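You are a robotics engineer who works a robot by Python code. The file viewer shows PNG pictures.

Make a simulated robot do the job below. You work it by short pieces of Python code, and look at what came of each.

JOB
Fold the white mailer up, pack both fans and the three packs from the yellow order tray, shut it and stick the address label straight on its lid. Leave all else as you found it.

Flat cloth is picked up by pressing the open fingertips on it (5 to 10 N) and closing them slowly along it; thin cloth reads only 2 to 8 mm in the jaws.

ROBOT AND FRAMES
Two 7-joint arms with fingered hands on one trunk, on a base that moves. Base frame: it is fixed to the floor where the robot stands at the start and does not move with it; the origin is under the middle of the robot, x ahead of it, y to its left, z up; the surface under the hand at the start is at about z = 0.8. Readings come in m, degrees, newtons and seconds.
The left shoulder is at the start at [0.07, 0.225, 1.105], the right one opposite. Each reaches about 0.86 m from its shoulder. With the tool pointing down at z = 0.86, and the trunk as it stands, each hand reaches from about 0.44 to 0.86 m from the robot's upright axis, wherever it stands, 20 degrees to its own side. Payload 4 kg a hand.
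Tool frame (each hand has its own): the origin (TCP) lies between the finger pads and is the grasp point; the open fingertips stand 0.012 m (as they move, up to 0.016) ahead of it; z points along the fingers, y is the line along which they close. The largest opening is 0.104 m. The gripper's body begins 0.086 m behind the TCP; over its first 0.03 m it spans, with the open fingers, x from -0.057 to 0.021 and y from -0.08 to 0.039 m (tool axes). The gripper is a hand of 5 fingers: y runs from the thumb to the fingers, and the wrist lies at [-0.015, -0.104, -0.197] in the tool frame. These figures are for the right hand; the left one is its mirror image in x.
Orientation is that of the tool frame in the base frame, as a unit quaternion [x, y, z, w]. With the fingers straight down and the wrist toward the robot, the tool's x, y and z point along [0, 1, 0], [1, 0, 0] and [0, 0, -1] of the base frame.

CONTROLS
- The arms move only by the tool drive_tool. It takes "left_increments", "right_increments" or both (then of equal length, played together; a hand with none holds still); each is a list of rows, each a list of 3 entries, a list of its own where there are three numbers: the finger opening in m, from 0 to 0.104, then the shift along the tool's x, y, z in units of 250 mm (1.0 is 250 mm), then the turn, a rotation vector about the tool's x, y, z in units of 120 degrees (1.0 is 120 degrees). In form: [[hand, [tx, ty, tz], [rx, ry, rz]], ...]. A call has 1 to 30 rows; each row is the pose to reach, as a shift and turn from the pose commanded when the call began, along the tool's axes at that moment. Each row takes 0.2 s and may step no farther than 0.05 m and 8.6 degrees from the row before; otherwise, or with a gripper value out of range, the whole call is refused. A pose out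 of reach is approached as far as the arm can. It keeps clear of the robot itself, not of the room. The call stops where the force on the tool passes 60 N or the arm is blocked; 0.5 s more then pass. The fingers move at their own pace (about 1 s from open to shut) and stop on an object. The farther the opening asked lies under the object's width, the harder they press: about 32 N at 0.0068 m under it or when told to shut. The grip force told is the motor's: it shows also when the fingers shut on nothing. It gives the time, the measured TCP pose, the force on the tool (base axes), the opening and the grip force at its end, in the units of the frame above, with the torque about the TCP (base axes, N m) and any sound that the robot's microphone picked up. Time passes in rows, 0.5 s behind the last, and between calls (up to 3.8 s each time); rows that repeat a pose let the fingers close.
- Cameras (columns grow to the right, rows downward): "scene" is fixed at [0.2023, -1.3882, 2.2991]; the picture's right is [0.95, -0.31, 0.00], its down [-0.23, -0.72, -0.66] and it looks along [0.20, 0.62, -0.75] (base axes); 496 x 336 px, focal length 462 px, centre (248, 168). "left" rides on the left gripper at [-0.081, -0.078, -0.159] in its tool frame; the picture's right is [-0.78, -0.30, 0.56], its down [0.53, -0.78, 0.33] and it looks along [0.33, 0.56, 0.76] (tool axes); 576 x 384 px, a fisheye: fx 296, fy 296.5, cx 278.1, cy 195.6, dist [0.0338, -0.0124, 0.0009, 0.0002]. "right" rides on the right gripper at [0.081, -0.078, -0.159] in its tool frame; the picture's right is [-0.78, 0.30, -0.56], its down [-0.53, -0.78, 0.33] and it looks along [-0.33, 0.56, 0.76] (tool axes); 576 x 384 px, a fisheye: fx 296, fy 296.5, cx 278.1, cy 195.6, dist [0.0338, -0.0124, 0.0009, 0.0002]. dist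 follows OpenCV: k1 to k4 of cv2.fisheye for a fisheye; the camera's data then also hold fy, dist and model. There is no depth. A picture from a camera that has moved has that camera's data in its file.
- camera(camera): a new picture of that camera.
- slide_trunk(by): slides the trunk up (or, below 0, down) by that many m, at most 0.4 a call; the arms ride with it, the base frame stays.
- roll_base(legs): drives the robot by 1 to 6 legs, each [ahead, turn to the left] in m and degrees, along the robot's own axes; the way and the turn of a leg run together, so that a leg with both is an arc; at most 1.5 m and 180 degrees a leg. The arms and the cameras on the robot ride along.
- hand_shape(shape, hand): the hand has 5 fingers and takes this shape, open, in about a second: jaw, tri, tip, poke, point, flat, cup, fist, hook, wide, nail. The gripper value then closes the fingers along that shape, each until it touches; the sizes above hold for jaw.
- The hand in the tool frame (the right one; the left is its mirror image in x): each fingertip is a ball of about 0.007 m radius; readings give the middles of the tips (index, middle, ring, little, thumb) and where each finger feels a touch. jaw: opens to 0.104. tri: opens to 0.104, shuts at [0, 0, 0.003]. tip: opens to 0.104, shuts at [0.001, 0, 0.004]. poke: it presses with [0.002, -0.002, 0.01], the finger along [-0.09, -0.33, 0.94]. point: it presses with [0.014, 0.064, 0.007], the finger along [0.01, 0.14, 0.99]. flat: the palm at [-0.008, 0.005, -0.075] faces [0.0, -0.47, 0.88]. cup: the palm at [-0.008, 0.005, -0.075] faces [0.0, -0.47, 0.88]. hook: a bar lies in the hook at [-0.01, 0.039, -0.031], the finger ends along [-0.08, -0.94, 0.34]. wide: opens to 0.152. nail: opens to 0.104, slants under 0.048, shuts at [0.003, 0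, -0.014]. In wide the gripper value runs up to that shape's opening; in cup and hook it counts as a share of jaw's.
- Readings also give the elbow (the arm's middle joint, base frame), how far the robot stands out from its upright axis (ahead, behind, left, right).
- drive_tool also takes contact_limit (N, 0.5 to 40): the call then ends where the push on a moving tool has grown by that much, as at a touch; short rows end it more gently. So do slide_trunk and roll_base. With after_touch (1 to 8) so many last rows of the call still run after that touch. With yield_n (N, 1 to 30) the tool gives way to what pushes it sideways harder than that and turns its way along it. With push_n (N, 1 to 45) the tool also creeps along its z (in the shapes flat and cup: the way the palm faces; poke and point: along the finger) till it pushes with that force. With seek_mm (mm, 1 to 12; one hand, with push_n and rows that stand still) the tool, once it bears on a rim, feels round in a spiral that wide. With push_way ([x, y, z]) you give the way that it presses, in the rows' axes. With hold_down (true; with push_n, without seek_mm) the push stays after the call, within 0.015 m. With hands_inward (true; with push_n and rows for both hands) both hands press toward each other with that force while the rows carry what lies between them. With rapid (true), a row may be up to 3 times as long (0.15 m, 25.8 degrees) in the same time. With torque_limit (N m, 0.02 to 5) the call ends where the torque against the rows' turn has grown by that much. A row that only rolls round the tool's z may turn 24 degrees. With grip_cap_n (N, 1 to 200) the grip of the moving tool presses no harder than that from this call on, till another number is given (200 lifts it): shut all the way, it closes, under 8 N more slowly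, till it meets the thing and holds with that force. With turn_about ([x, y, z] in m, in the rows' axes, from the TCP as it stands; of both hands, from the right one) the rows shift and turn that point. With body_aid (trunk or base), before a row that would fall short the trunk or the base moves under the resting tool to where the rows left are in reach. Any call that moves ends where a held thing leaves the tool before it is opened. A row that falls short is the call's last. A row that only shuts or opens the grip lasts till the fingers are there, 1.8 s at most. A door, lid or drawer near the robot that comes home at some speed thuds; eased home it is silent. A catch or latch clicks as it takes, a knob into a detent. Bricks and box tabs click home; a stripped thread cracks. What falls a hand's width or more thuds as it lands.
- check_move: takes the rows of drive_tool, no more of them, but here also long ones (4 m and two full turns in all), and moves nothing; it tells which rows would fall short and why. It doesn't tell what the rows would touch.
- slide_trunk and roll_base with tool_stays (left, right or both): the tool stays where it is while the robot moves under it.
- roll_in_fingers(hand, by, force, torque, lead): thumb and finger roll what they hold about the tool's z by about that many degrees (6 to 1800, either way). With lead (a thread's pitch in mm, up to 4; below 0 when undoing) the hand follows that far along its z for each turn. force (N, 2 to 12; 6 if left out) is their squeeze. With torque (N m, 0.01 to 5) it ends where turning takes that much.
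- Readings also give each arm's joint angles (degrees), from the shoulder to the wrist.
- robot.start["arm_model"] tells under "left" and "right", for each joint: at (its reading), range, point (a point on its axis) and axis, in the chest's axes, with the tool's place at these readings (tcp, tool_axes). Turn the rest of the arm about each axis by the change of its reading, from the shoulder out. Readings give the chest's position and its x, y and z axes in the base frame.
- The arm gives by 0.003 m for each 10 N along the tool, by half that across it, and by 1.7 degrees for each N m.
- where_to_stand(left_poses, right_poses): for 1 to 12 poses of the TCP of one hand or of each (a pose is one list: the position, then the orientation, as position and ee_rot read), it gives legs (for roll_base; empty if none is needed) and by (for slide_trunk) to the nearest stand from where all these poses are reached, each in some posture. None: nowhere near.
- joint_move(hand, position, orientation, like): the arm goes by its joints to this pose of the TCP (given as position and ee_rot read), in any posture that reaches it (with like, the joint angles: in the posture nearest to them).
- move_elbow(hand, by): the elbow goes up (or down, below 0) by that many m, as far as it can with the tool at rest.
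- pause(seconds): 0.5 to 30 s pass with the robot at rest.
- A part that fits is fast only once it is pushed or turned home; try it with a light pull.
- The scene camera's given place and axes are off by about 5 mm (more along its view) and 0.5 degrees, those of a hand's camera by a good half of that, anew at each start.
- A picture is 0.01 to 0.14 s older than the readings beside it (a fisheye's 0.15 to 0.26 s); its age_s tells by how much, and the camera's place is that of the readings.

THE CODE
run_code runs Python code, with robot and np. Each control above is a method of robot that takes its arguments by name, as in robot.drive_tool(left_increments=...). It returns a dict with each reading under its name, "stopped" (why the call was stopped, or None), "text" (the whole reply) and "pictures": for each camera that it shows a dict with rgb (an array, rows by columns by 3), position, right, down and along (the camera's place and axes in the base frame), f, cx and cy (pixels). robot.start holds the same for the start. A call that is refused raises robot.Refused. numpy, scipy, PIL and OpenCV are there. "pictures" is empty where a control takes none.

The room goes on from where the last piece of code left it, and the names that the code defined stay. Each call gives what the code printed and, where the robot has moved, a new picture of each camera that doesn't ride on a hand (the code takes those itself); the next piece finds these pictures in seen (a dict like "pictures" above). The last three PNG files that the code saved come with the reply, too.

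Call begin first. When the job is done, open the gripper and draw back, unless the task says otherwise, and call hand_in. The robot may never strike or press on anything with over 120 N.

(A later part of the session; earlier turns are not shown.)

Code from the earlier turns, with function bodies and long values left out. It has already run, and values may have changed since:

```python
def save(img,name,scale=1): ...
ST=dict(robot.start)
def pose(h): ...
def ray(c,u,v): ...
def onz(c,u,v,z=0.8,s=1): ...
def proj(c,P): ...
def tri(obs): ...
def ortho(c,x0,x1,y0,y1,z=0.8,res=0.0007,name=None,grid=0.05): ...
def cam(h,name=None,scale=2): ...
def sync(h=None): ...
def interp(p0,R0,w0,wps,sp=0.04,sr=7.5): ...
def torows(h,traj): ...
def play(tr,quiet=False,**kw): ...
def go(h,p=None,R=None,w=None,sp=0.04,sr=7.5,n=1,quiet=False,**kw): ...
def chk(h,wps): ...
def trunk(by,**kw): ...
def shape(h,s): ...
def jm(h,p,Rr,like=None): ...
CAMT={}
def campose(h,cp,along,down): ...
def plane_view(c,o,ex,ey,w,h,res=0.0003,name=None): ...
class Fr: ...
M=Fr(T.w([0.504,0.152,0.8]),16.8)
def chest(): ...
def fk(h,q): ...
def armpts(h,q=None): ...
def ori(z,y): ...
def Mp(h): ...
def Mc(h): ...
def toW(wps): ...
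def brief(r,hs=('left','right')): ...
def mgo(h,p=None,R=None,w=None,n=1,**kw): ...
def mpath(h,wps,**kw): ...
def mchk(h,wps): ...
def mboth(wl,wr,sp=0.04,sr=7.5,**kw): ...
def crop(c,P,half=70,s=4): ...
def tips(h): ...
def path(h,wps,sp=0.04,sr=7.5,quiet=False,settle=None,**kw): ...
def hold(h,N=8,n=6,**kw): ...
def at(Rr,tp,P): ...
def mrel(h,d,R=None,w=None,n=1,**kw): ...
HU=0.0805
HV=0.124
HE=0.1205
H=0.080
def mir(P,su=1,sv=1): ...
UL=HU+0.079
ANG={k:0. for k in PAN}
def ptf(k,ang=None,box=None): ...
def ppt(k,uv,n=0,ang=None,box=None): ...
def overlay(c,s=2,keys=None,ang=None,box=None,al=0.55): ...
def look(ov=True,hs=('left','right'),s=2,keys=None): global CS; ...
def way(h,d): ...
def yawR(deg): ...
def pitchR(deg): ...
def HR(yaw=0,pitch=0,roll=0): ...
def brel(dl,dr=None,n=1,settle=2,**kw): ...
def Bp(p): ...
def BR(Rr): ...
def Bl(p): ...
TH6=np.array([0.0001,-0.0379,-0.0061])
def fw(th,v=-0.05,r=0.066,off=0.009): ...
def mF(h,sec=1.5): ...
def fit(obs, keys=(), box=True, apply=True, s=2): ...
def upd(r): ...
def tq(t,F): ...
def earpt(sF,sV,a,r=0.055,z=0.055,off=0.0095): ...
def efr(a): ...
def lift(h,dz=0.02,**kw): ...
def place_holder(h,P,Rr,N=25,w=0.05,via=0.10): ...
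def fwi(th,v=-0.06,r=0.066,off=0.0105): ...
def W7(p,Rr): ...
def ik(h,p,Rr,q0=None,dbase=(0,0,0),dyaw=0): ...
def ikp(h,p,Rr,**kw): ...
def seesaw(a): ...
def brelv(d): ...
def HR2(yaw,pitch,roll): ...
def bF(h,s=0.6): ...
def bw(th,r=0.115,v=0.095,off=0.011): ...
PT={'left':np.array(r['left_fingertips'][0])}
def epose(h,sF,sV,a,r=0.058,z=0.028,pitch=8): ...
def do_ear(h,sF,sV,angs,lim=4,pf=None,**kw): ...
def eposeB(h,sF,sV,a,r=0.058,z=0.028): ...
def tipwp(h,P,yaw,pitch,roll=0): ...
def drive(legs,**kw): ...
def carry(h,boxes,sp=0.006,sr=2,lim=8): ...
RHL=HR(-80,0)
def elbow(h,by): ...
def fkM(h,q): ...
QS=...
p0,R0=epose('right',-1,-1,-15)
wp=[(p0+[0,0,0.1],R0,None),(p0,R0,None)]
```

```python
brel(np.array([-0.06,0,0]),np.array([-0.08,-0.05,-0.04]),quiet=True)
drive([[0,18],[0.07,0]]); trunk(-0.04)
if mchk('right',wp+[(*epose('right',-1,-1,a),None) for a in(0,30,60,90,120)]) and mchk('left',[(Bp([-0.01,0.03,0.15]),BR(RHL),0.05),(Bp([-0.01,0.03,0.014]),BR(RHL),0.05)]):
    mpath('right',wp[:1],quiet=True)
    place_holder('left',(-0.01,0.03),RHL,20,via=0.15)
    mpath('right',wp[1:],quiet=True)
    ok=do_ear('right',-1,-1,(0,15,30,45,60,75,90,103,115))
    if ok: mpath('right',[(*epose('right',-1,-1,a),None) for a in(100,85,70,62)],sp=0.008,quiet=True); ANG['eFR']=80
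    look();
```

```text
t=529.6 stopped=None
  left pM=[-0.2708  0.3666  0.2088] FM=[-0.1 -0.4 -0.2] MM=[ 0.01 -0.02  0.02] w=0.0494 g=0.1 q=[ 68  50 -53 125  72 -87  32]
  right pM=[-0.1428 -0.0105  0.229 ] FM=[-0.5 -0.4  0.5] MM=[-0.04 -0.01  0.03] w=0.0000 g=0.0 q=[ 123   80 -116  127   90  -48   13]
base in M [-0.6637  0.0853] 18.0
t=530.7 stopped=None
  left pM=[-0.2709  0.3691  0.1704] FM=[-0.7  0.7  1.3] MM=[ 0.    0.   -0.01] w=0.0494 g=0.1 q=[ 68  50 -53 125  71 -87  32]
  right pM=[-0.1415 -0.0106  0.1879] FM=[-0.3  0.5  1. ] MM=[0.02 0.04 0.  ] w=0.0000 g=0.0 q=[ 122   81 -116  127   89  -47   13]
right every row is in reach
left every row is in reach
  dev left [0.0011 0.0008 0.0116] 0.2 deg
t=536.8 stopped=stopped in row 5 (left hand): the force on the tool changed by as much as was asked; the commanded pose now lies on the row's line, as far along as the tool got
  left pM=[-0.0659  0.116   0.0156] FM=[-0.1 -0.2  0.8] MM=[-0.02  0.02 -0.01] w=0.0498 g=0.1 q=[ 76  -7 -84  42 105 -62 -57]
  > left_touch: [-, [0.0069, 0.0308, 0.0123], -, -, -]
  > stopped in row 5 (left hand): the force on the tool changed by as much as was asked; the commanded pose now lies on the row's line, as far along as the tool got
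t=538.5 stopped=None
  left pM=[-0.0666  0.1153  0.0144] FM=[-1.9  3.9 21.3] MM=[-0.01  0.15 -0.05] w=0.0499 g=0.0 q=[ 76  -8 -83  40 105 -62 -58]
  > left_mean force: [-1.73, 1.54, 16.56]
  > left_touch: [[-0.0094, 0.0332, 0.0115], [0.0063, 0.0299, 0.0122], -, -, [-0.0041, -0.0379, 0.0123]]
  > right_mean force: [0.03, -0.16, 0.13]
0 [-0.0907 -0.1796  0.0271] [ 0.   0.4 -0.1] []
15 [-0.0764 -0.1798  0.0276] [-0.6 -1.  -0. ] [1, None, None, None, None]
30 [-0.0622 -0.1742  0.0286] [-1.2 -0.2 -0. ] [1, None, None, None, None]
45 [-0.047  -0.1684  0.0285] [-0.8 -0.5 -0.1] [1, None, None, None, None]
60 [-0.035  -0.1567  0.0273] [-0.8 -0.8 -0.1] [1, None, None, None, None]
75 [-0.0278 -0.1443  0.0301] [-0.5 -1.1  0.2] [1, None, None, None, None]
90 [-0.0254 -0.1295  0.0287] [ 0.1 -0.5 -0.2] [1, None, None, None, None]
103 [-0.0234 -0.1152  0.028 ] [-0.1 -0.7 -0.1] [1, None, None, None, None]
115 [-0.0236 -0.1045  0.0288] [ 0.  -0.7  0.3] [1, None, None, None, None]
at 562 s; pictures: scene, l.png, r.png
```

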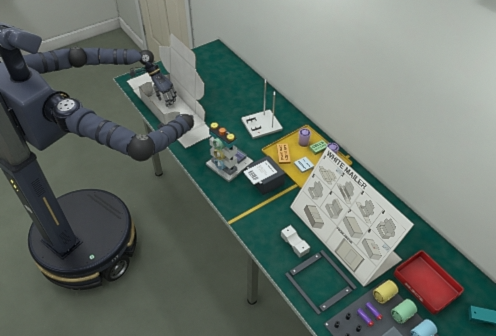

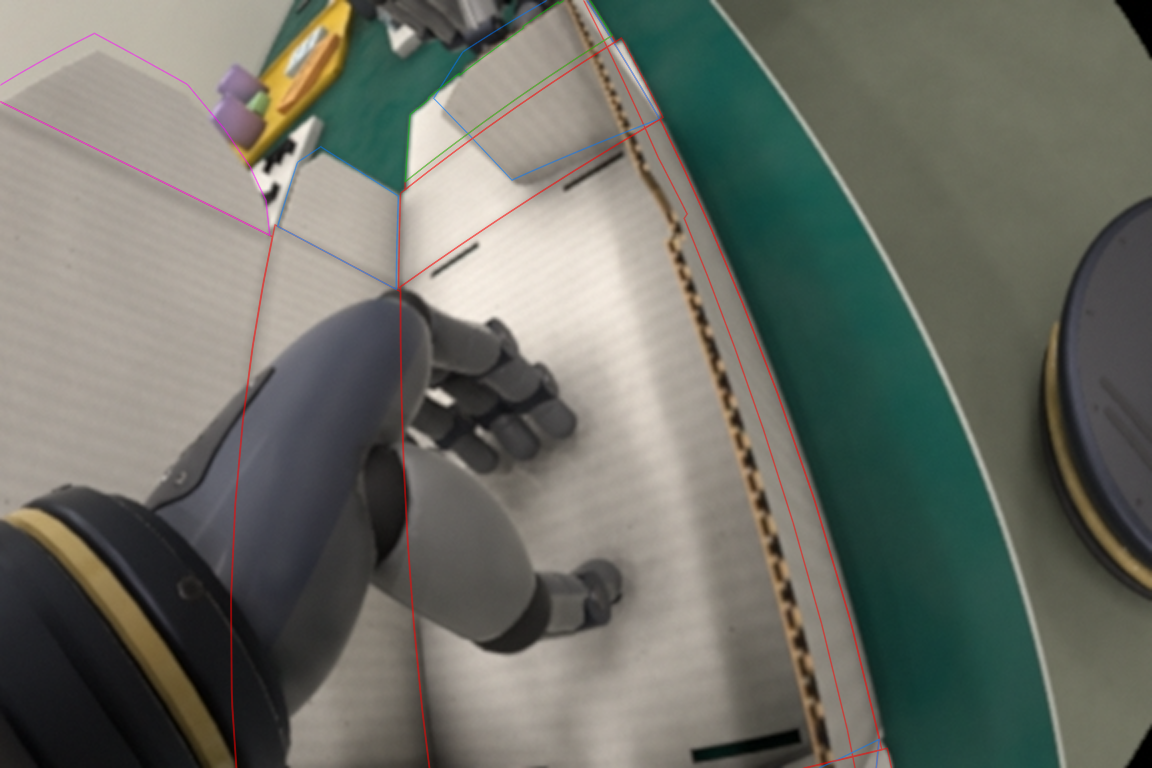

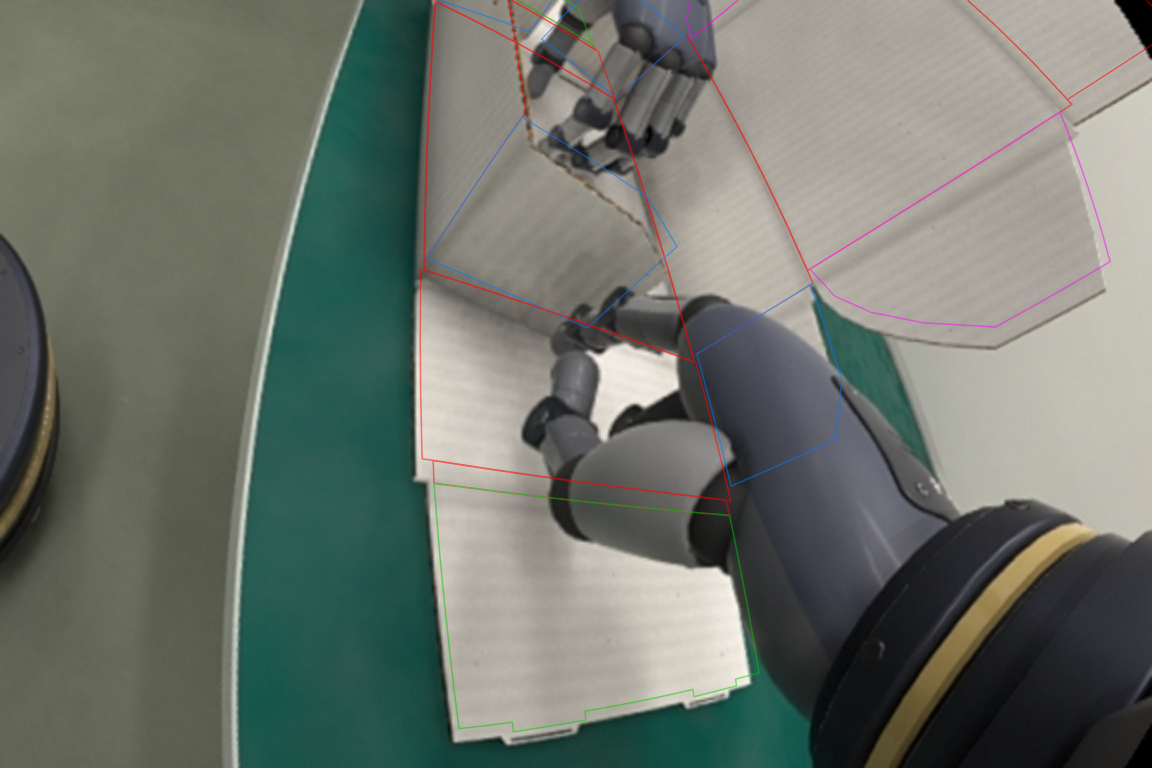

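```python
ANG['F']=88.5
mpath('right',[tipwp('right',[-0.02,-0.20,0.05],70,8),tipwp('right',[0.03,-0.235,0.09],78,5)],sp=0.02,quiet=True)
lift('left',0.02)
drive([[0.11,0]],tool_stays='both')
p1,R1=eposeB('right',1,-1,-15)
wp=[tipwp('right',[0.06,-0.24,0.08],78,5),tipwp('right',[0.108,-0.225,0.035],80,5,3),(p1,R1,None)]
mchk('right',wp+[(*eposeB('right',1,-1,a),None) for a in(0,30,60,90,120)])
print(armpts('right')); ikp('right',p1,R1); ikp('right',*wp[1][:2])
```

```text
dev left [ 0.0008  0.0029 -0.013 ] 0.5 deg
t=567.5 stopped=None
  left pM=[-0.0659  0.1171  0.0203] FM=[0.5 0.4 0.1] MM=[-0.06  0.02 -0.01] w=0.0493 g=0.1 q=[ 75   5 -90  78  93 -52 -30]
  right pM=[-0.0172 -0.2128  0.0807] FM=[ 0.4  0.5 -0.1] MM=[0.02 0.02 0.01] w=0.0960 g=0.0 q=[  94   95 -104   90  132  -66  -78]
base in M [-0.5585  0.1147] 18.3
right every row is in reach
[[-0.4212 -0.0726  0.3325]
 [-0.3243 -0.3886  0.3267]
 [-0.024  -0.3336  0.2691]
 [-0.0173 -0.2109  0.0822]]
   right [  81.   56. -102.   45.  140.  -88.  -99.] err 0mm 0deg elbow [-0.15 -0.26  0.3 ] wrist [ 0.15 -0.25  0.21]
   right [  84.   75. -105.   65.  143.  -68.  -90.] err 0mm 0deg elbow [-0.23 -0.34  0.32] wrist [ 0.07 -0.32  0.22]
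at 568 s; pictures: scene
```

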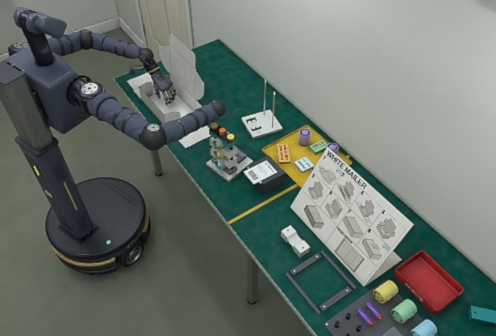

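```python
OBST={'tower':([-0.095,-0.48,0],[-0.015,-0.35,0.225]),'rod1':([0.275,-0.25,0],[0.285,-0.24,0.225]),'rod2':([0.255,-0.34,0],[0.265,-0.33,0.225])}
def segd(a,b,lo,hi):
    P=np.linspace(a,b,25); return np.min(np.linalg.norm(np.maximum(0,np.maximum(np.array(lo)-P,P-np.array(hi))),axis=1))
def clear(h,wps,n=3,verbose=False):
    q=np.array(ST[h+'_joint angles']); p0,R0=Mc(h); worst={}
    for p,Rr,w in interp(p0,R0,0,[(w[0],w[1],0) for w in wps],0.03,15):
        q,e,a,P=ik(h,p,Rr,q0=q)
        camp=p+Rr.apply(CAMT[h][0]); palm=p+Rr.apply([0.015 if h=='left' else -0.015,0,-0.09])
        for k,(lo,hi) in OBST.items():
            d=min(segd(P[0],P[1],lo,hi)-0.045,segd(P[1],palm,lo,hi)-0.045,segd(camp,camp,lo,hi)-0.03)
            if d<worst.get(k,(9,))[0]: worst[k]=(round(d,3),p.round(2))
    print(h,'clearance',worst); return min(v[0] for v in worst.values())
wp=[tipwp('right',[0.03,-0.205,0.11],78,3),tipwp('right',[0.108,-0.203,0.10],90,3,5),tipwp('right',[0.108,-0.185,0.06],98,3,10),(p1,R1,None)]
sw=[(*eposeB('right',1,-1,a),None) for a in(0,15,30,45,60,90,120)]
clear('right',wp); clear('right',wp+sw); mchk('right',wp+sw)
```

```text
right clearance {'tower': (np.float64(0.02), array([-0.02, -0.2 ,  0.09])), 'rod1': (np.float64(0.083), array([ 0.08, -0.14,  0.02])), 'rod2': (np.float64(0.085), array([ 0.08, -0.16,  0.05]))}
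right clearance {'tower': (np.float64(-0.007), array([-0.  , -0.14,  0.02])), 'rod1': (np.float64(0.083), array([ 0.08, -0.14,  0.02])), 'rod2': (np.float64(0.085), array([ 0.08, -0.16,  0.05]))}
right every row is in reach
at 568 s; pictures: scene
```

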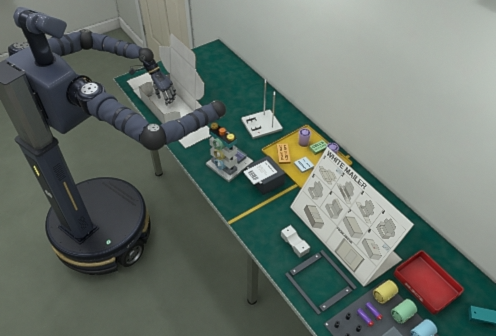

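```python
def eposeB(h,sF,sV,a,r=0.058,z=0.028):
    yaw=np.interp(a,[15,45,60,90,120],[100,86,70,56,52]); roll=np.interp(a,[15,60,90],[10,10,3])
    Rr=BR(HR2(-sV*yaw,np.interp(a,[0,30,60,90],[2,-2,-2,6]),-sV*roll)); return at(Rr,PT[h],earpt(sF,sV,a,r,z,0.009)),Rr
p1,R1=eposeB('right',1,-1,-15); wp[-1]=(p1,R1,None)
sw=[(*eposeB('right',1,-1,a),None) for a in(0,15,30,45,60,90,120)]
clear('right',wp+sw); mchk('right',wp+sw)
q=None
for w in wp+sw: q=ikp('right',w[0],w[1],q0=q)
```

```text
right clearance {'tower': (np.float64(0.02), array([-0.02, -0.2 ,  0.09])), 'rod1': (np.float64(0.083), array([ 0.08, -0.14,  0.02])), 'rod2': (np.float64(0.085), array([ 0.08, -0.16,  0.05]))}
right every row is in reach
   right [  96.   94. -101.   96.  126.  -66.  -68.] err 0mm 0deg elbow [-0.32 -0.39  0.33] wrist [-0.03 -0.3   0.3 ]
   right [  90.   70. -100.   61.  135.  -82.  -86.] err 0mm 0deg elbow [-0.2  -0.32  0.33] wrist [ 0.11 -0.29  0.29]
   right [  84.   59. -100.   46.  138.  -90.  -95.] err 0mm 0deg elbow [-0.16 -0.27  0.31] wrist [ 0.15 -0.26  0.24]
   right [  81.   56. -101.   46.  138.  -88.  -98.] err 0mm 0deg elbow [-0.15 -0.26  0.3 ] wrist [ 0.15 -0.24  0.21]
   right [  81.   60. -101.   52.  137.  -86.  -96.] err 0mm 0deg elbow [-0.16 -0.28  0.3 ] wrist [ 0.13 -0.25  0.21]
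   right [  83.   64. -102.   59.  134.  -83.  -93.] err 0mm 0deg elbow [-0.18 -0.29  0.31] wrist [ 0.12 -0.24  0.22]
   right [  84.   70. -102.   71.  132.  -75.  -83.] err 0mm 0deg elbow [-0.2  -0.32  0.32] wrist [ 0.08 -0.24  0.22]
   right [  85.   76. -103.   81.  130.  -69.  -74.] err 0mm 0deg elbow [-0.23 -0.34  0.32] wrist [ 0.05 -0.24  0.22]
   right [  85.   85. -104.   96.  124.  -55.  -56.] err 0mm 0deg elbow [-0.27 -0.37  0.32] wrist [-0.01 -0.24  0.22]
   right [  81.   95. -106.  115.  109.  -29.  -37.] err 0mm 0deg elbow [-0.33 -0.39  0.33] wrist [-0.1  -0.22  0.21]
   right [  81.   93. -106.  120.   90.  -26.  -14.] err 0mm 0deg elbow [-0.31 -0.39  0.33] wrist [-0.11 -0.19  0.21]
at 568 s; pictures: scene
```

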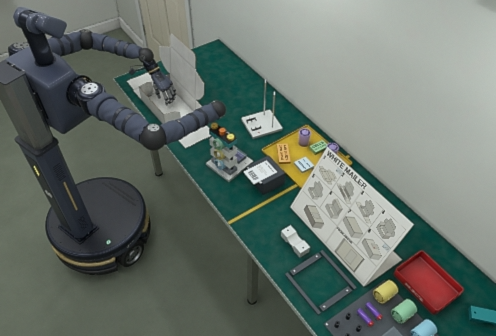

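```python
mgo('left',Bp([-0.01,0.03,0.004]),BR(RHL),sp=0.002,contact_limit=2.5,quiet=True); hold('left',20)
r=mpath('right',wp[:2],sp=0.015,sr=4,contact_limit=5)
if r['stopped'] is None: r=mpath('right',wp[2:],sp=0.005,sr=3,contact_limit=4)
if r['stopped'] is None:
    ok=do_ear('right',1,-1,(0,15,30,45,60,75,90,103,115),pf=eposeB)
    if ok: mpath('right',[(*eposeB('right',1,-1,a),None) for a in(100,85,72)],sp=0.008,quiet=True); ANG['eBR']=80
look();
```

```text
dev left [0.0013 0.0014 0.0114] 0.4 deg
t=569.3 stopped=stopped in row 6 (left hand): the force on the tool changed by as much as was asked; the commanded pose now lies on the row's line, as far along as the tool got
  left pM=[-0.0655  0.1165  0.0154] FM=[-0.5  0.3  1.2] MM=[-0.02 -0.02 -0.01] w=0.0498 g=0.0 q=[ 74   5 -90  78  92 -52 -30]
  > left_touch: [[-0.0105, 0.0334, 0.0126], -, -, -, -]
  > stopped in row 6 (left hand): the force on the tool changed by as much as was asked; the commanded pose now lies on the row's line, as far along as the tool got
t=571.0 stopped=None
  left pM=[-0.065   0.1143  0.0139] FM=[ 0.6  1.5 20.2] MM=[ 0.14  0.12 -0.05] w=0.0497 g=0.1 q=[ 74   5 -90  78  92 -52 -31]
  > left_mean force: [-0.45, 0.54, 16.86]
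  > left_touch: [[-0.0106, 0.0326, 0.0124], [0.0072, 0.0307, 0.0124], -, -, [-0.003, -0.0373, 0.0108]]
  > right_mean force: [0.11, 0.08, 0.11]
t=576.7 stopped=None
  right pM=[ 0.0684 -0.1757  0.0968] FM=[-0.2  0.4  0.9] MM=[-0.03  0.02 -0.01] w=0.0960 g=0.0 q=[ 90  70 -99  61 135 -82 -86]
  > left_touch: [[-0.01, 0.0351, 0.012], [0.0071, 0.0304, 0.0118], -, -, [-0.0038, -0.0377, 0.0116]]
t=580.5 stopped=None
  right pM=[ 0.0772 -0.145   0.0269] FM=[ 0.3  1.  -1.3] MM=[ 0.01  0.01 -0.02] w=0.0960 g=0.1 q=[ 79  56 -98  45 136 -88 -97]
  > left_touch: [[-0.01, 0.0334, 0.0114], [0.0074, 0.0307, 0.0117], -, -, [-0.0037, -0.0366, 0.0119]]
0 [ 0.089  -0.1766  0.0283] [0.3 0.5 0.1] [1, None, None, None, None]
15 [ 0.0741 -0.1777  0.0294] [ 1.   0.  -0.3] [1, None, None, None, None]
30 [ 0.0586 -0.1752  0.0299] [ 1.2 -0.2  0.1] [1, None, None, None, None]
  dev right [-0.003   0.0015  0.003 ] 0.3 deg
45 [ 0.0441 -0.1652  0.0311] [ 0.8 -0.2 -0.4] [1, None, None, None, None]
60 [ 0.0346 -0.1558  0.0309] [ 0.7 -0.8 -0.3] [1, None, None, None, None]
75 [ 0.0248 -0.1438  0.0302] [ 0.4 -0.5 -0.1] [1, None, None, None, None]
90 [ 0.0209 -0.1283  0.0286] [-0.1 -0.9  0.1] [1, None, None, None, None]
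103 [ 0.019  -0.1171  0.0295] [-0.  -1.4  0.1] [1, None, None, None, None]
115 [ 0.0221 -0.1031  0.0307] [ 0.1 -0.9  0.1] [1, None, None, None, 1]
at 600 s; pictures: scene, l.png, r.png
```

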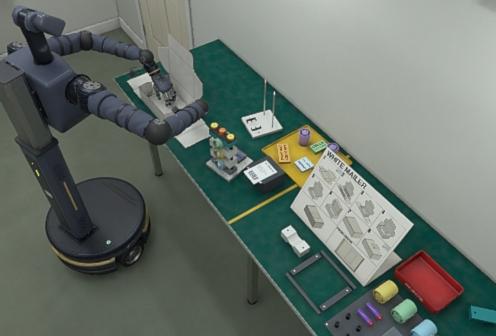

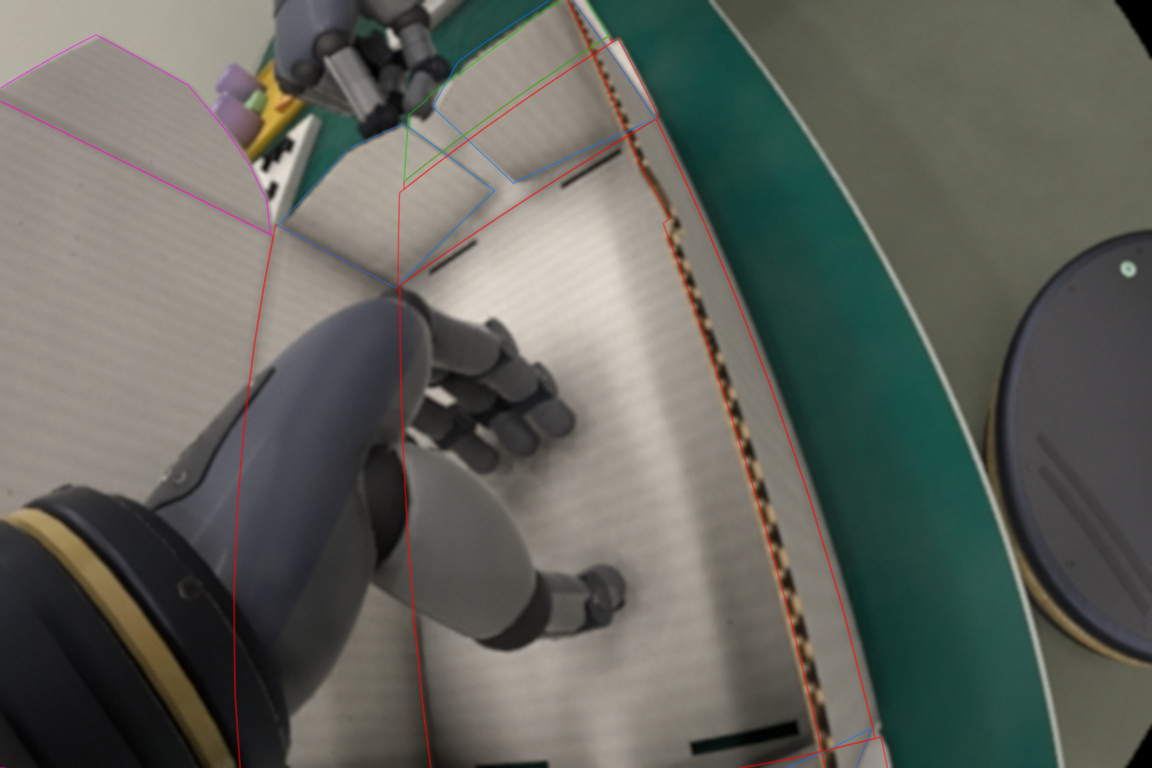

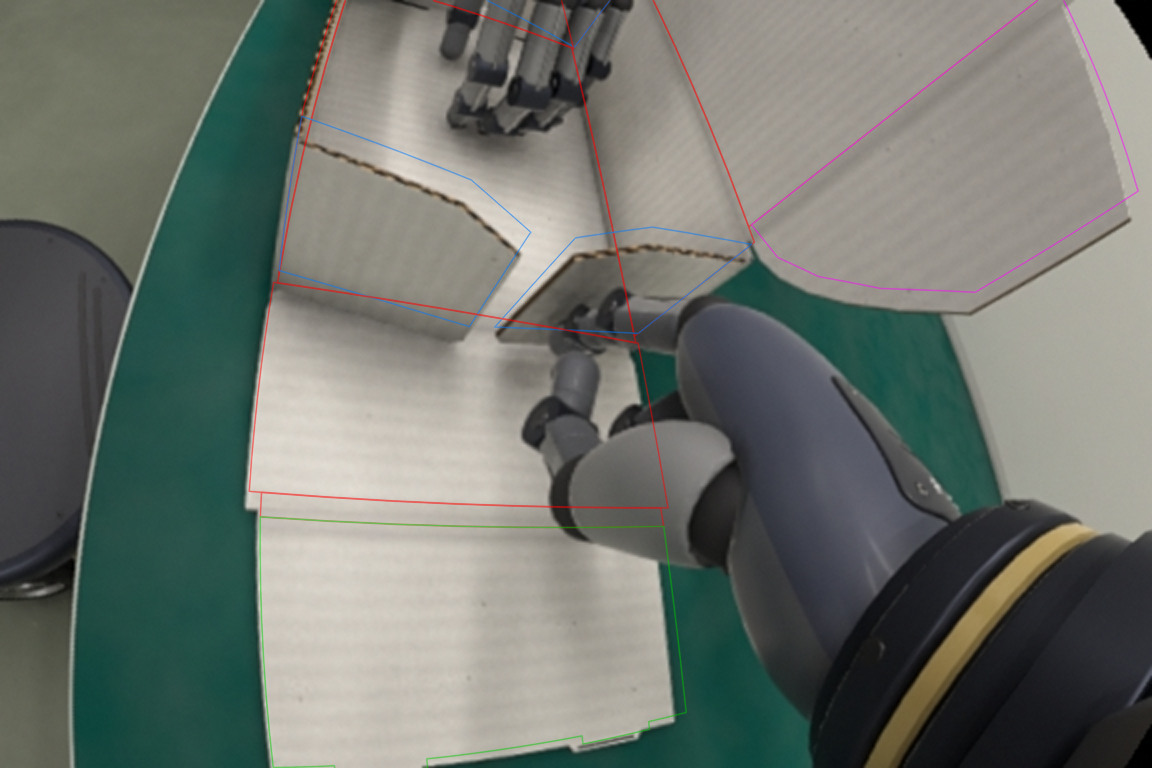

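```python
mpath('right',[tipwp('right',[0.02,-0.165,0.06],60,3),tipwp('right',[0.0,-0.165,0.16],50,3)],sp=0.02,quiet=True)
lift('left',0.14)
mboth([(Bp([-0.10,0.22,0.17]),HR(-40,0),None)],[(Bp([-0.10,-0.16,0.17]),HR(20,0),None)],quiet=True)
drive([[-0.09,0],[0,-18],[-0.09,0]])
shape('right','jaw'); sync()
Pp=Bp([-0.083,-0.025,0.052]); Rp=BR(HR(0,3))
mchk('right',[(Pp+[0,0,0.07],Rp,0.04),(Pp,Rp,0.04),(Pp+[-0.095,0,0],Rp,0.04)])
mpath('right',[(Pp+[0,0,0.08],Rp,0.04),(Pp,Rp,0.04,5)])
print(ST['left_joint angles'])
look();
```

```text
dev left [ 0.0009  0.0005 -0.0092] 0.6 deg
  dev left [ 0.049  -0.0512 -0.0115] 12.6 deg
  dev right [ 0.0346 -0.0134 -0.0047] 12.7 deg
t=608.8 stopped=None
  left pM=[-0.2832  0.0773  0.1578] FM=[0. 0. 0.] MM=[-0.05  0.06  0.02] w=0.0505 g=0.0 q=[ 90  33 -85 114  85 -58  11]
  right pM=[-0.379  -0.2496  0.1649] FM=[ 0.1  0.8 -0.4] MM=[0.03 0.05 0.03] w=0.0000 g=0.0 q=[ 80 111 -74 144  83 -55  24]
base in M [-0.7324  0.0873] 0.9
right jaw [[0.0062, 0.0587, 0.0024], [-0.0113, 0.0541, 0.0048], [-0.0262, 0.0499, 0.0024], [-0.0436, 0.0449, -0.0132], [0.001, -0.0551, 0.0028]] 0.0958
right right hand would fall short: row 2, 3 (row 2: the arm would meet the other arm; short by 0.068 m and 0.0 degrees; the last pose is in reach with the trunk moved by 0.05 m; with body_aid the robot looks for a place from which the rows are in reach)
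  dev right [-0.0012  0.0009  0.0664] 0.3 deg
t=613.0 stopped=None
  right pM=[-0.1397  0.0601  0.1184] FM=[ 0.7  0.5 -0.4] MM=[-0.02  0.02 -0.02] w=0.0397 g=0.0 q=[ 79  25 -81 100  43 -85  73]
  > right hand out of reach, approached as far as the arm can: row 11 (row 11: the arm would meet the other arm; short by 0.004 m and 0.0 degrees)
[89.7, 32.9, -85.2, 113.8, 84.7, -57.8, 11.4]
at 613 s; pictures: scene, l.png, r.png
```

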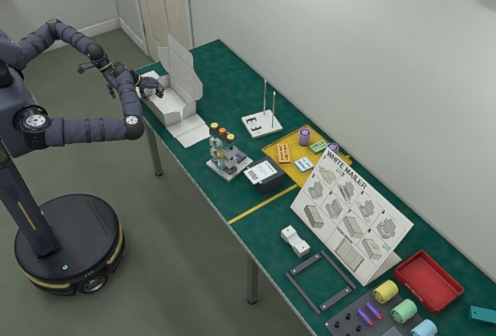

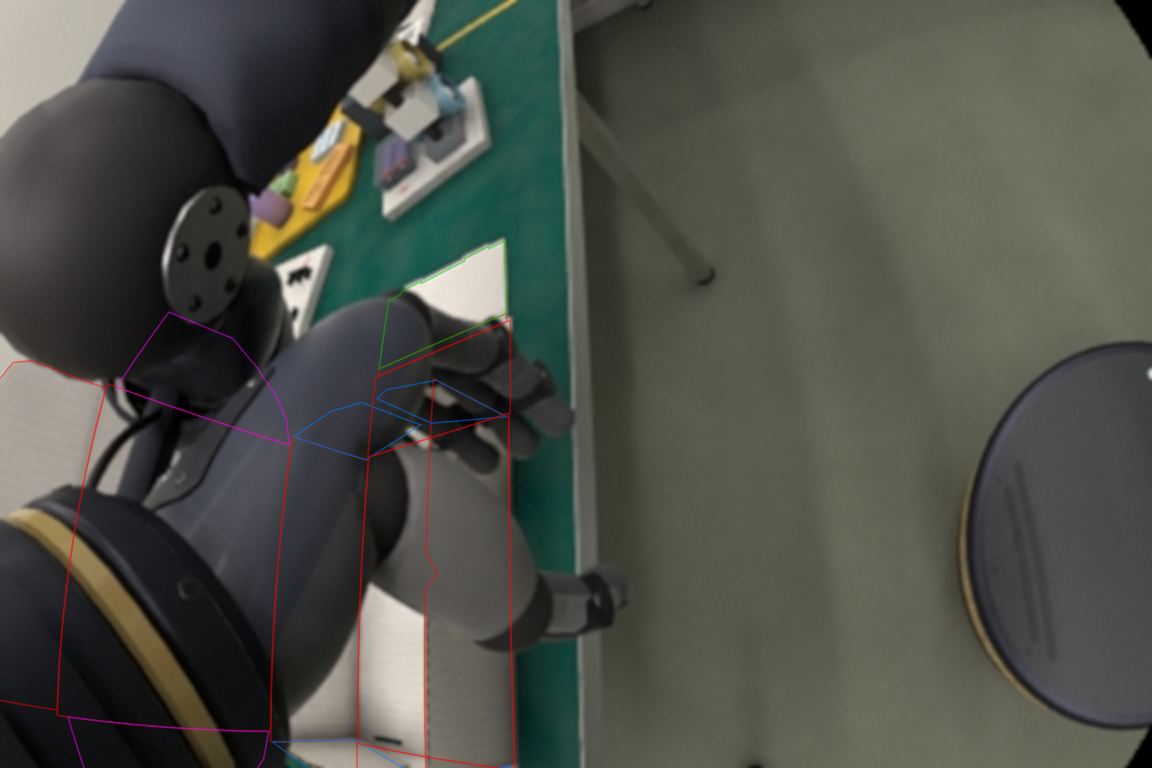

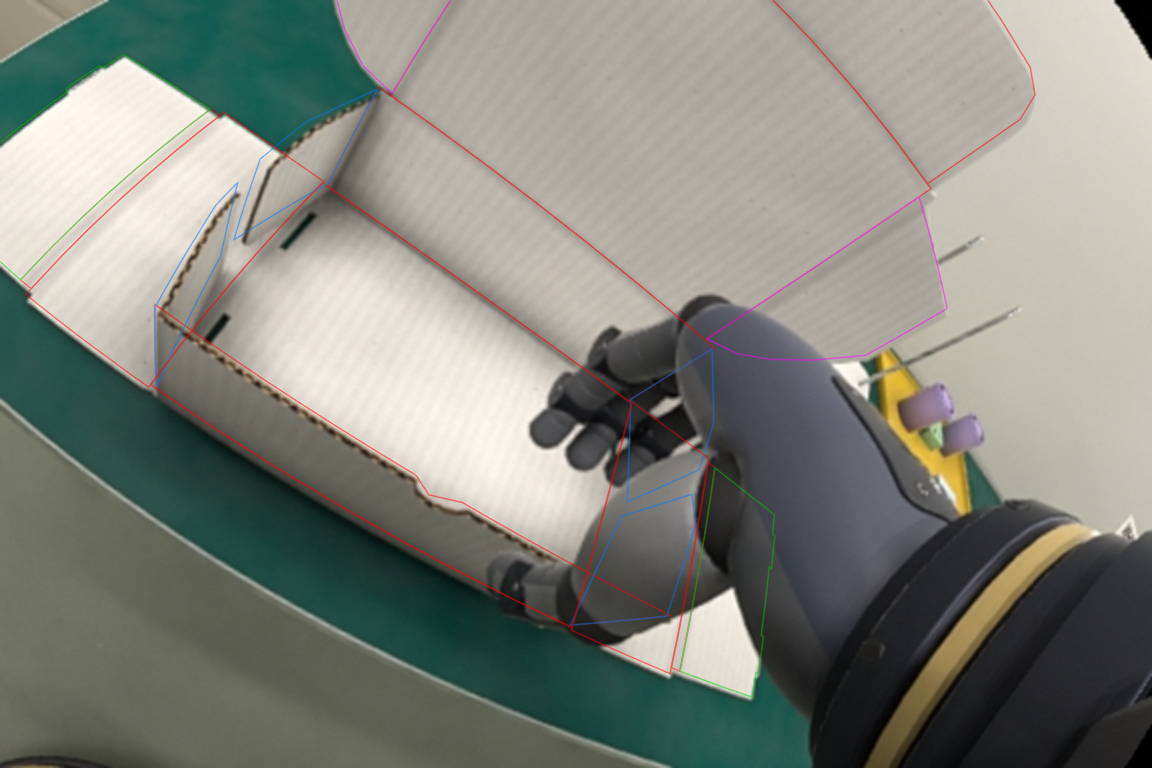

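```python
_play=play
def play(tr,quiet=False,**kw):
    r=_play(tr,quiet,**kw)
    if quiet and r['stopped'] is None and 'out of reach' in r['text']: print([l for l in r['text'].split('\n') if 'out of reach' in l])
    return r
sync()
if mchk('left',[([-0.30,0.20,0.17],None,None),([-0.26,0.40,0.15],HR(-50,0),None)]):
    mpath('left',[([-0.30,0.20,0.17],None,None),([-0.26,0.40,0.15],HR(-50,0),None)])
    if mchk('right',[(Pp,Rp,0.04),(Pp+[-0.095,0,0],Rp,0.04)]):
        mgo('right',Pp,Rp,0.04,sp=0.015,quiet=True)
        mgo('right',w=0.0,n=5,grip_cap_n=15,quiet=True)
        carry('right',[(-0.148,0.086,0.5)])
        mgo('right',w=0.05,n=4,quiet=True); lift('right',0.08)
        look();
```

```text
left every row is in reach
t=616.4 stopped=None
  left pM=[-0.2615  0.3996  0.1504] FM=[0.1 0.1 0.3] MM=[-0.02  0.01  0.02] w=0.0505 g=0.1 q=[ 79  79 -76 112 102 -58 -21]
  > left_mean force: [-0.09, 0.25, 0.05]
  > right_mean force: [-0.07, 0.23, -0.13]
right every row is in reach
  dev right [-0.0006  0.0012  0.0038] 0.3 deg
  dev right [-0.0008  0.0013  0.0039] 0.2 deg
right every row is in reach
t=624.9 stopped=None
  right pM=[-0.2293  0.0587  0.0546] FM=[1.1 0.8 0.2] MM=[-0.02 -0.04 -0.05] w=0.0001 g=14.5 q=[ 70  28 -86 116  31 -90  86]
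  > right_touch: [[0.0073, 0.0015, 0.0049], [-0.0101, -0.0003, 0.0033], [-0.027, -0.0009, 0.0014], -, [-0.0007, -0.0028, 0.003]]
at 629 s; pictures: scene, l.png, r.png
```

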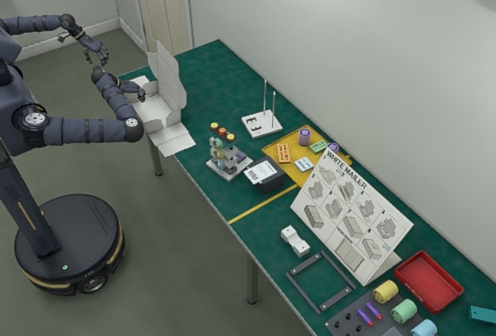

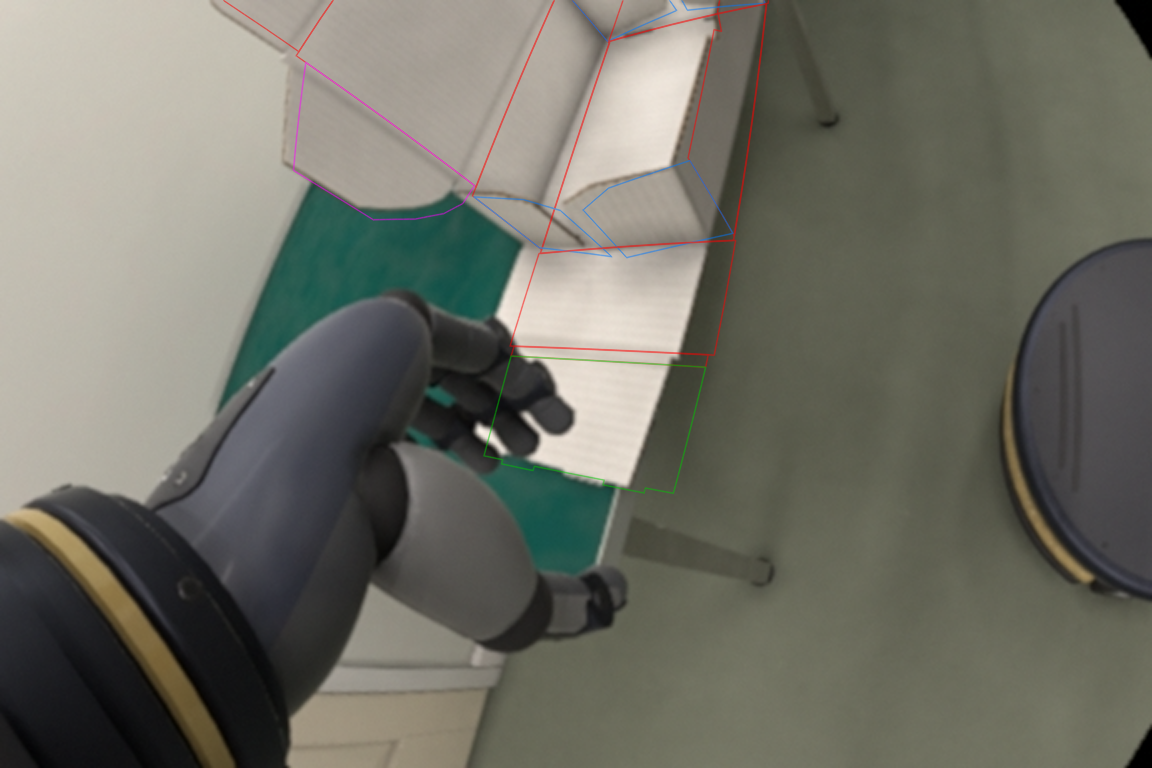

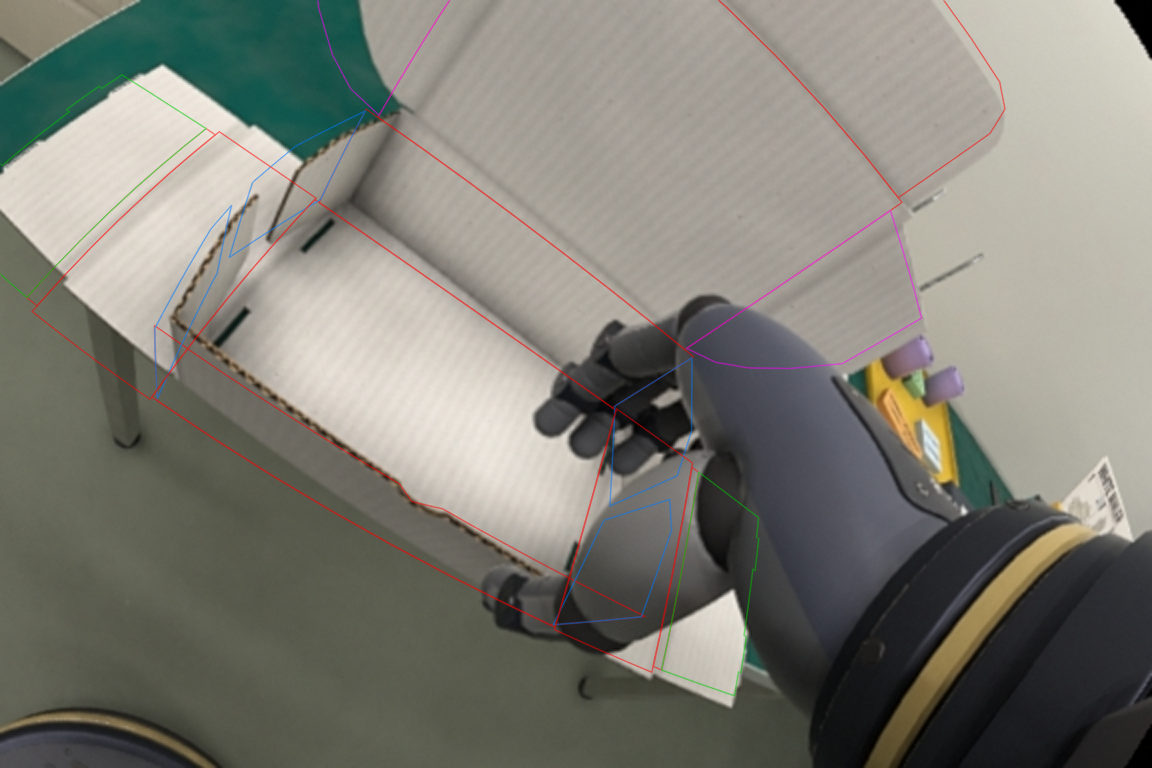

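```python
cl,cr=CS['left'],CS['right']
obs=[(cr,'base',(0.026,0.1175),(303,250)),(cr,'base',(0.058,0.1175),(333,221)),(cr,'base',(-0.026,0.1175),(248,310)),(cr,'base',(-0.058,0.1175),(217,344)),
(cr,'iL',(0.0755,0.289),(162,65)),(cr,'oL',(-0.082,0.204),(65,284)),(cr,'oL',(0.082,0.204),(255,126)),(cr,'iR',(-0.0755,-0.289),(731,707)),
(cr,'F',(-HU-H,HE),(175,318)),(cr,'F',(-HU-H,0.01),(398,482)),(cr,'F',(-HU-H,-0.01),(446,517)),(cr,'B',(UL,0.115),(405,109)),(cr,'eFL',(-0.143,0.1975),(257,196)),(cr,'eBL',(0.0835,0.1975),(269,241)),
(cl,'iL',(-0.0755,0.289),(627,487)),(cl,'oL',(-0.082,0.204),(679,356)),(cl,'base',(-HU,HV),(708,243)),(cl,'F',(-HU-H,HE),(672,166)),(cl,'B',(UL,HE),(452,191))]
fit(obs,['F','B','eFL','eBL'])
print(ppt('iL',[(-0.0755,0.289)]),ppt('iR',[(-0.0755,-0.289)]))
```

```text
box [-0.1383  0.0794 -3.1904] {'F': np.float64(81.3), 'B': np.float64(81.3), 'eFL': np.float64(79.4), 'eBL': np.float64(82.3)} res [-1. -1. -1. -2. -1. -4. -6.  3.  0. -2. -2. -3. -1. -2.  2.  0. -7. -5.  2.  2. -4. -5.  7.  1.  3. -7. -1.  1.  4. -6.  1. -6.  0. -4.  4. -7.  4. -4.]
[-0.1976  0.3721  0.0018] [-0.2298 -0.205   0.0018]
at 629 s; pictures: none, as the robot has not moved
```

```python
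def sidept(S,phi,psi,u,s,off):
    a=dict(ANG); a['o'+S]=phi; a['r'+S]=psi/2; a['i'+S]=psi/2; sg=1 if S=='L' else -1
    return ppt('i'+S,(u,sg*(0.212+s)),-off,a)
def st1(S,phi,psi,u=-0.058,s=0.06):
    sg=1 if S=='L' else -1
    Rr=BR(HR(-sg*90,np.interp(phi+psi,[0,30,120],[45,45,12]))); return at(Rr,TH6,sidept(S,phi,psi,u,s,0.0105)),Rr
SEQ1=[(0,0),(8,8),(16,16),(26,25),(40,28),(55,28),(70,28),(82,30),(90,36)]
mgo('right',Bp([-0.12,-0.2,0.15]),BR(HR(60,15)),quiet=True)
shape('right','nail'); sync('right')
p0,R0=st1('R',-3,0)
wp=[(p0+brelv([0,-0.04,0.10]),R0,0.06),(p0+brelv([0,-0.04,0]),R0,0.06),(p0,R0,0.06)]
RHL=HR(-85,0)
ok=mchk('left',[(Bp([-0.012,0.05,0.15]),BR(RHL),0.05),(Bp([-0.012,0.05,0.014]),BR(RHL),0.05)]) and mchk('right',wp+[(*st1('R',*x),0.06) for x in SEQ1])
clear('right',wp+[(*st1('R',*x),0.06) for x in SEQ1])
if ok:
    place_holder('left',(-0.012,0.05),RHL,25,via=0.15)
    mpath('right',wp[:1],quiet=True); mpath('right',wp[1:2],sp=0.01,contact_limit=4); print(Bl(tips('right')))
    look();
```

```text
right nail [[0.0005, 0.0583, 0.0023], [-0.0094, -0.0033, -0.0436], [-0.0251, -0.0073, -0.0524], [-0.0372, -0.0081, -0.0561], [0.0006, -0.0584, 0.0019]] 0.0968
left every row is in reach
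right every row is in reach
right clearance {'tower': (np.float64(0.065), array([-0.21, -0.2 ,  0.11])), 'rod1': (np.float64(0.428), array([-0.21, -0.16,  0.01])), 'rod2': (np.float64(0.413), array([-0.21, -0.2 ,  0.11]))}
  dev left [-0.0001 -0.      0.01  ] 0.3 deg
t=638.2 stopped=stopped in row 6 (left hand): the force on the tool changed by as much as was asked; the commanded pose now lies on the row's line, as far along as the tool got
  left pM=[-0.1476  0.13    0.014 ] FM=[-0.7 -0.2  0.8] MM=[-0.02  0.03 -0.03] w=0.0507 g=0.1 q=[ 71  24 -80  69 101 -60 -53]
  > left_touch: [[-0.0085, 0.0336, 0.0121], -, -, -, -]
  > stopped in row 6 (left hand): the force on the tool changed by as much as was asked; the commanded pose now lies on the row's line, as far along as the tool got
t=639.8 stopped=None
  left pM=[-0.1475  0.1272  0.0149] FM=[-1.4  3.2 25.9] MM=[0.26 0.23 0.  ] w=0.0500 g=0.0 q=[ 70  23 -80  68 101 -60 -53]
  > left_mean force: [-0.56, 1.27, 19.41]
  > left_touch: [[-0.0105, 0.0326, 0.0122], -, -, -, [-0.0037, -0.0374, 0.0116]]
  > right_mean force: [0.04, -0.06, -0.15]
t=647.2 stopped=None
  right pM=[-0.2119 -0.1962  0.0065] FM=[ 0.   0.4 -0.1] MM=[0.03 0.02 0.01] w=0.0597 g=0.2 q=[  39   47  -44   51  144  -90 -107]
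  > left_touch: [[-0.0097, 0.031, 0.0115], [0.0074, 0.0308, 0.0118], -, -, [-0.0034, -0.0353, 0.0109]]
[[-0.058  -0.2568  0.0364]
 [-0.0495 -0.315   0.0364]
 [-0.0338 -0.324   0.0394]
 [-0.0228 -0.3276  0.0446]
 [-0.0577 -0.3105 -0.0163]]
at 647 s; pictures: scene, l.png, r.png
```

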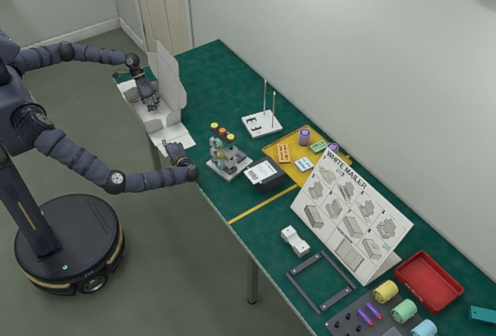

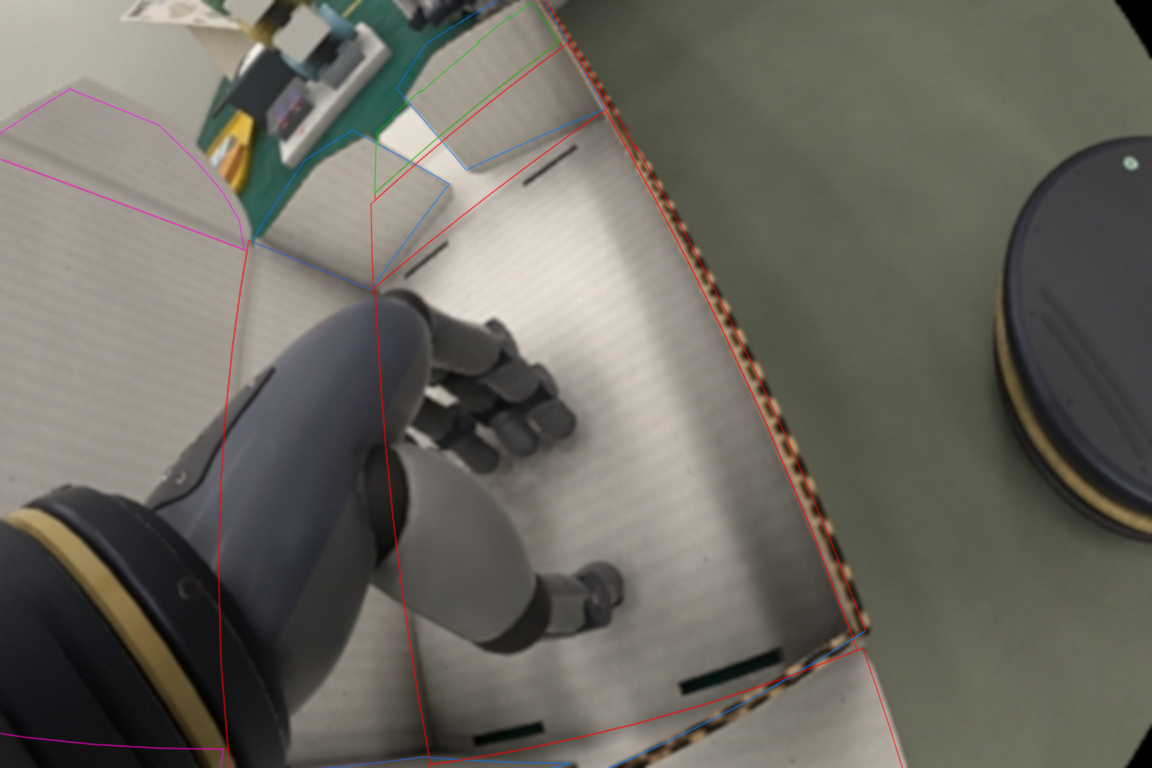

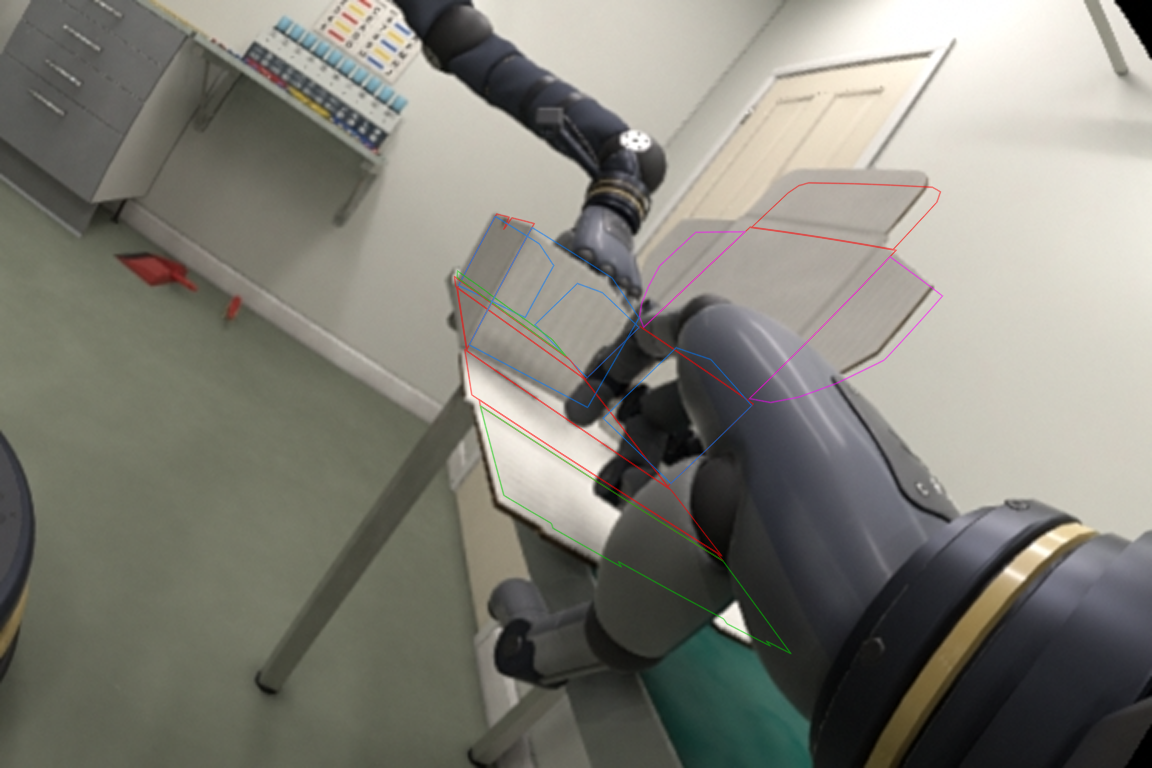

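```python
ANG['B']=84.5
r=mpath('right',wp[2:],sp=0.006,contact_limit=3)
def setside(S,phi,psi): ANG['o'+S]=phi; ANG['r'+S]=psi/2; ANG['i'+S]=psi/2
if r['stopped'] is None:
  for x in SEQ1[:7]:
    r=mgo('right',*st1('R',*x),sp=0.005,sr=4,quiet=True,contact_limit=4); print(x,Bl(tips('right')[4]),bF('right',0.5),[None if t is None else 1 for t in (ST['right_touch'] or [])])
    setside('R',*x)
    if r['stopped']: break
look();
```

```text
t=649.6 stopped=stopped in row 7 (right hand): the force on the tool changed by as much as was asked; the commanded pose now lies on the row's line, as far along as the tool got
  right pM=[-0.2091 -0.1601  0.0054] FM=[ 0.  -1.6 -0.2] MM=[ 0.01  0.03 -0.01] w=0.0597 g=0.0 q=[  37   46  -43   57  143  -84 -104]
  > left_touch: [[-0.0098, 0.0359, 0.0125], -, -, -, [-0.0028, -0.0376, 0.0127]]
  > right_touch: [-, -, -, -, [-0.005, -0.0411, -0.034]]
  > stopped in row 7 (right hand): the force on the tool changed by as much as was asked; the commanded pose now lies on the row's line, as far along as the tool got
at 650 s; pictures: scene, l.png, r.png
```

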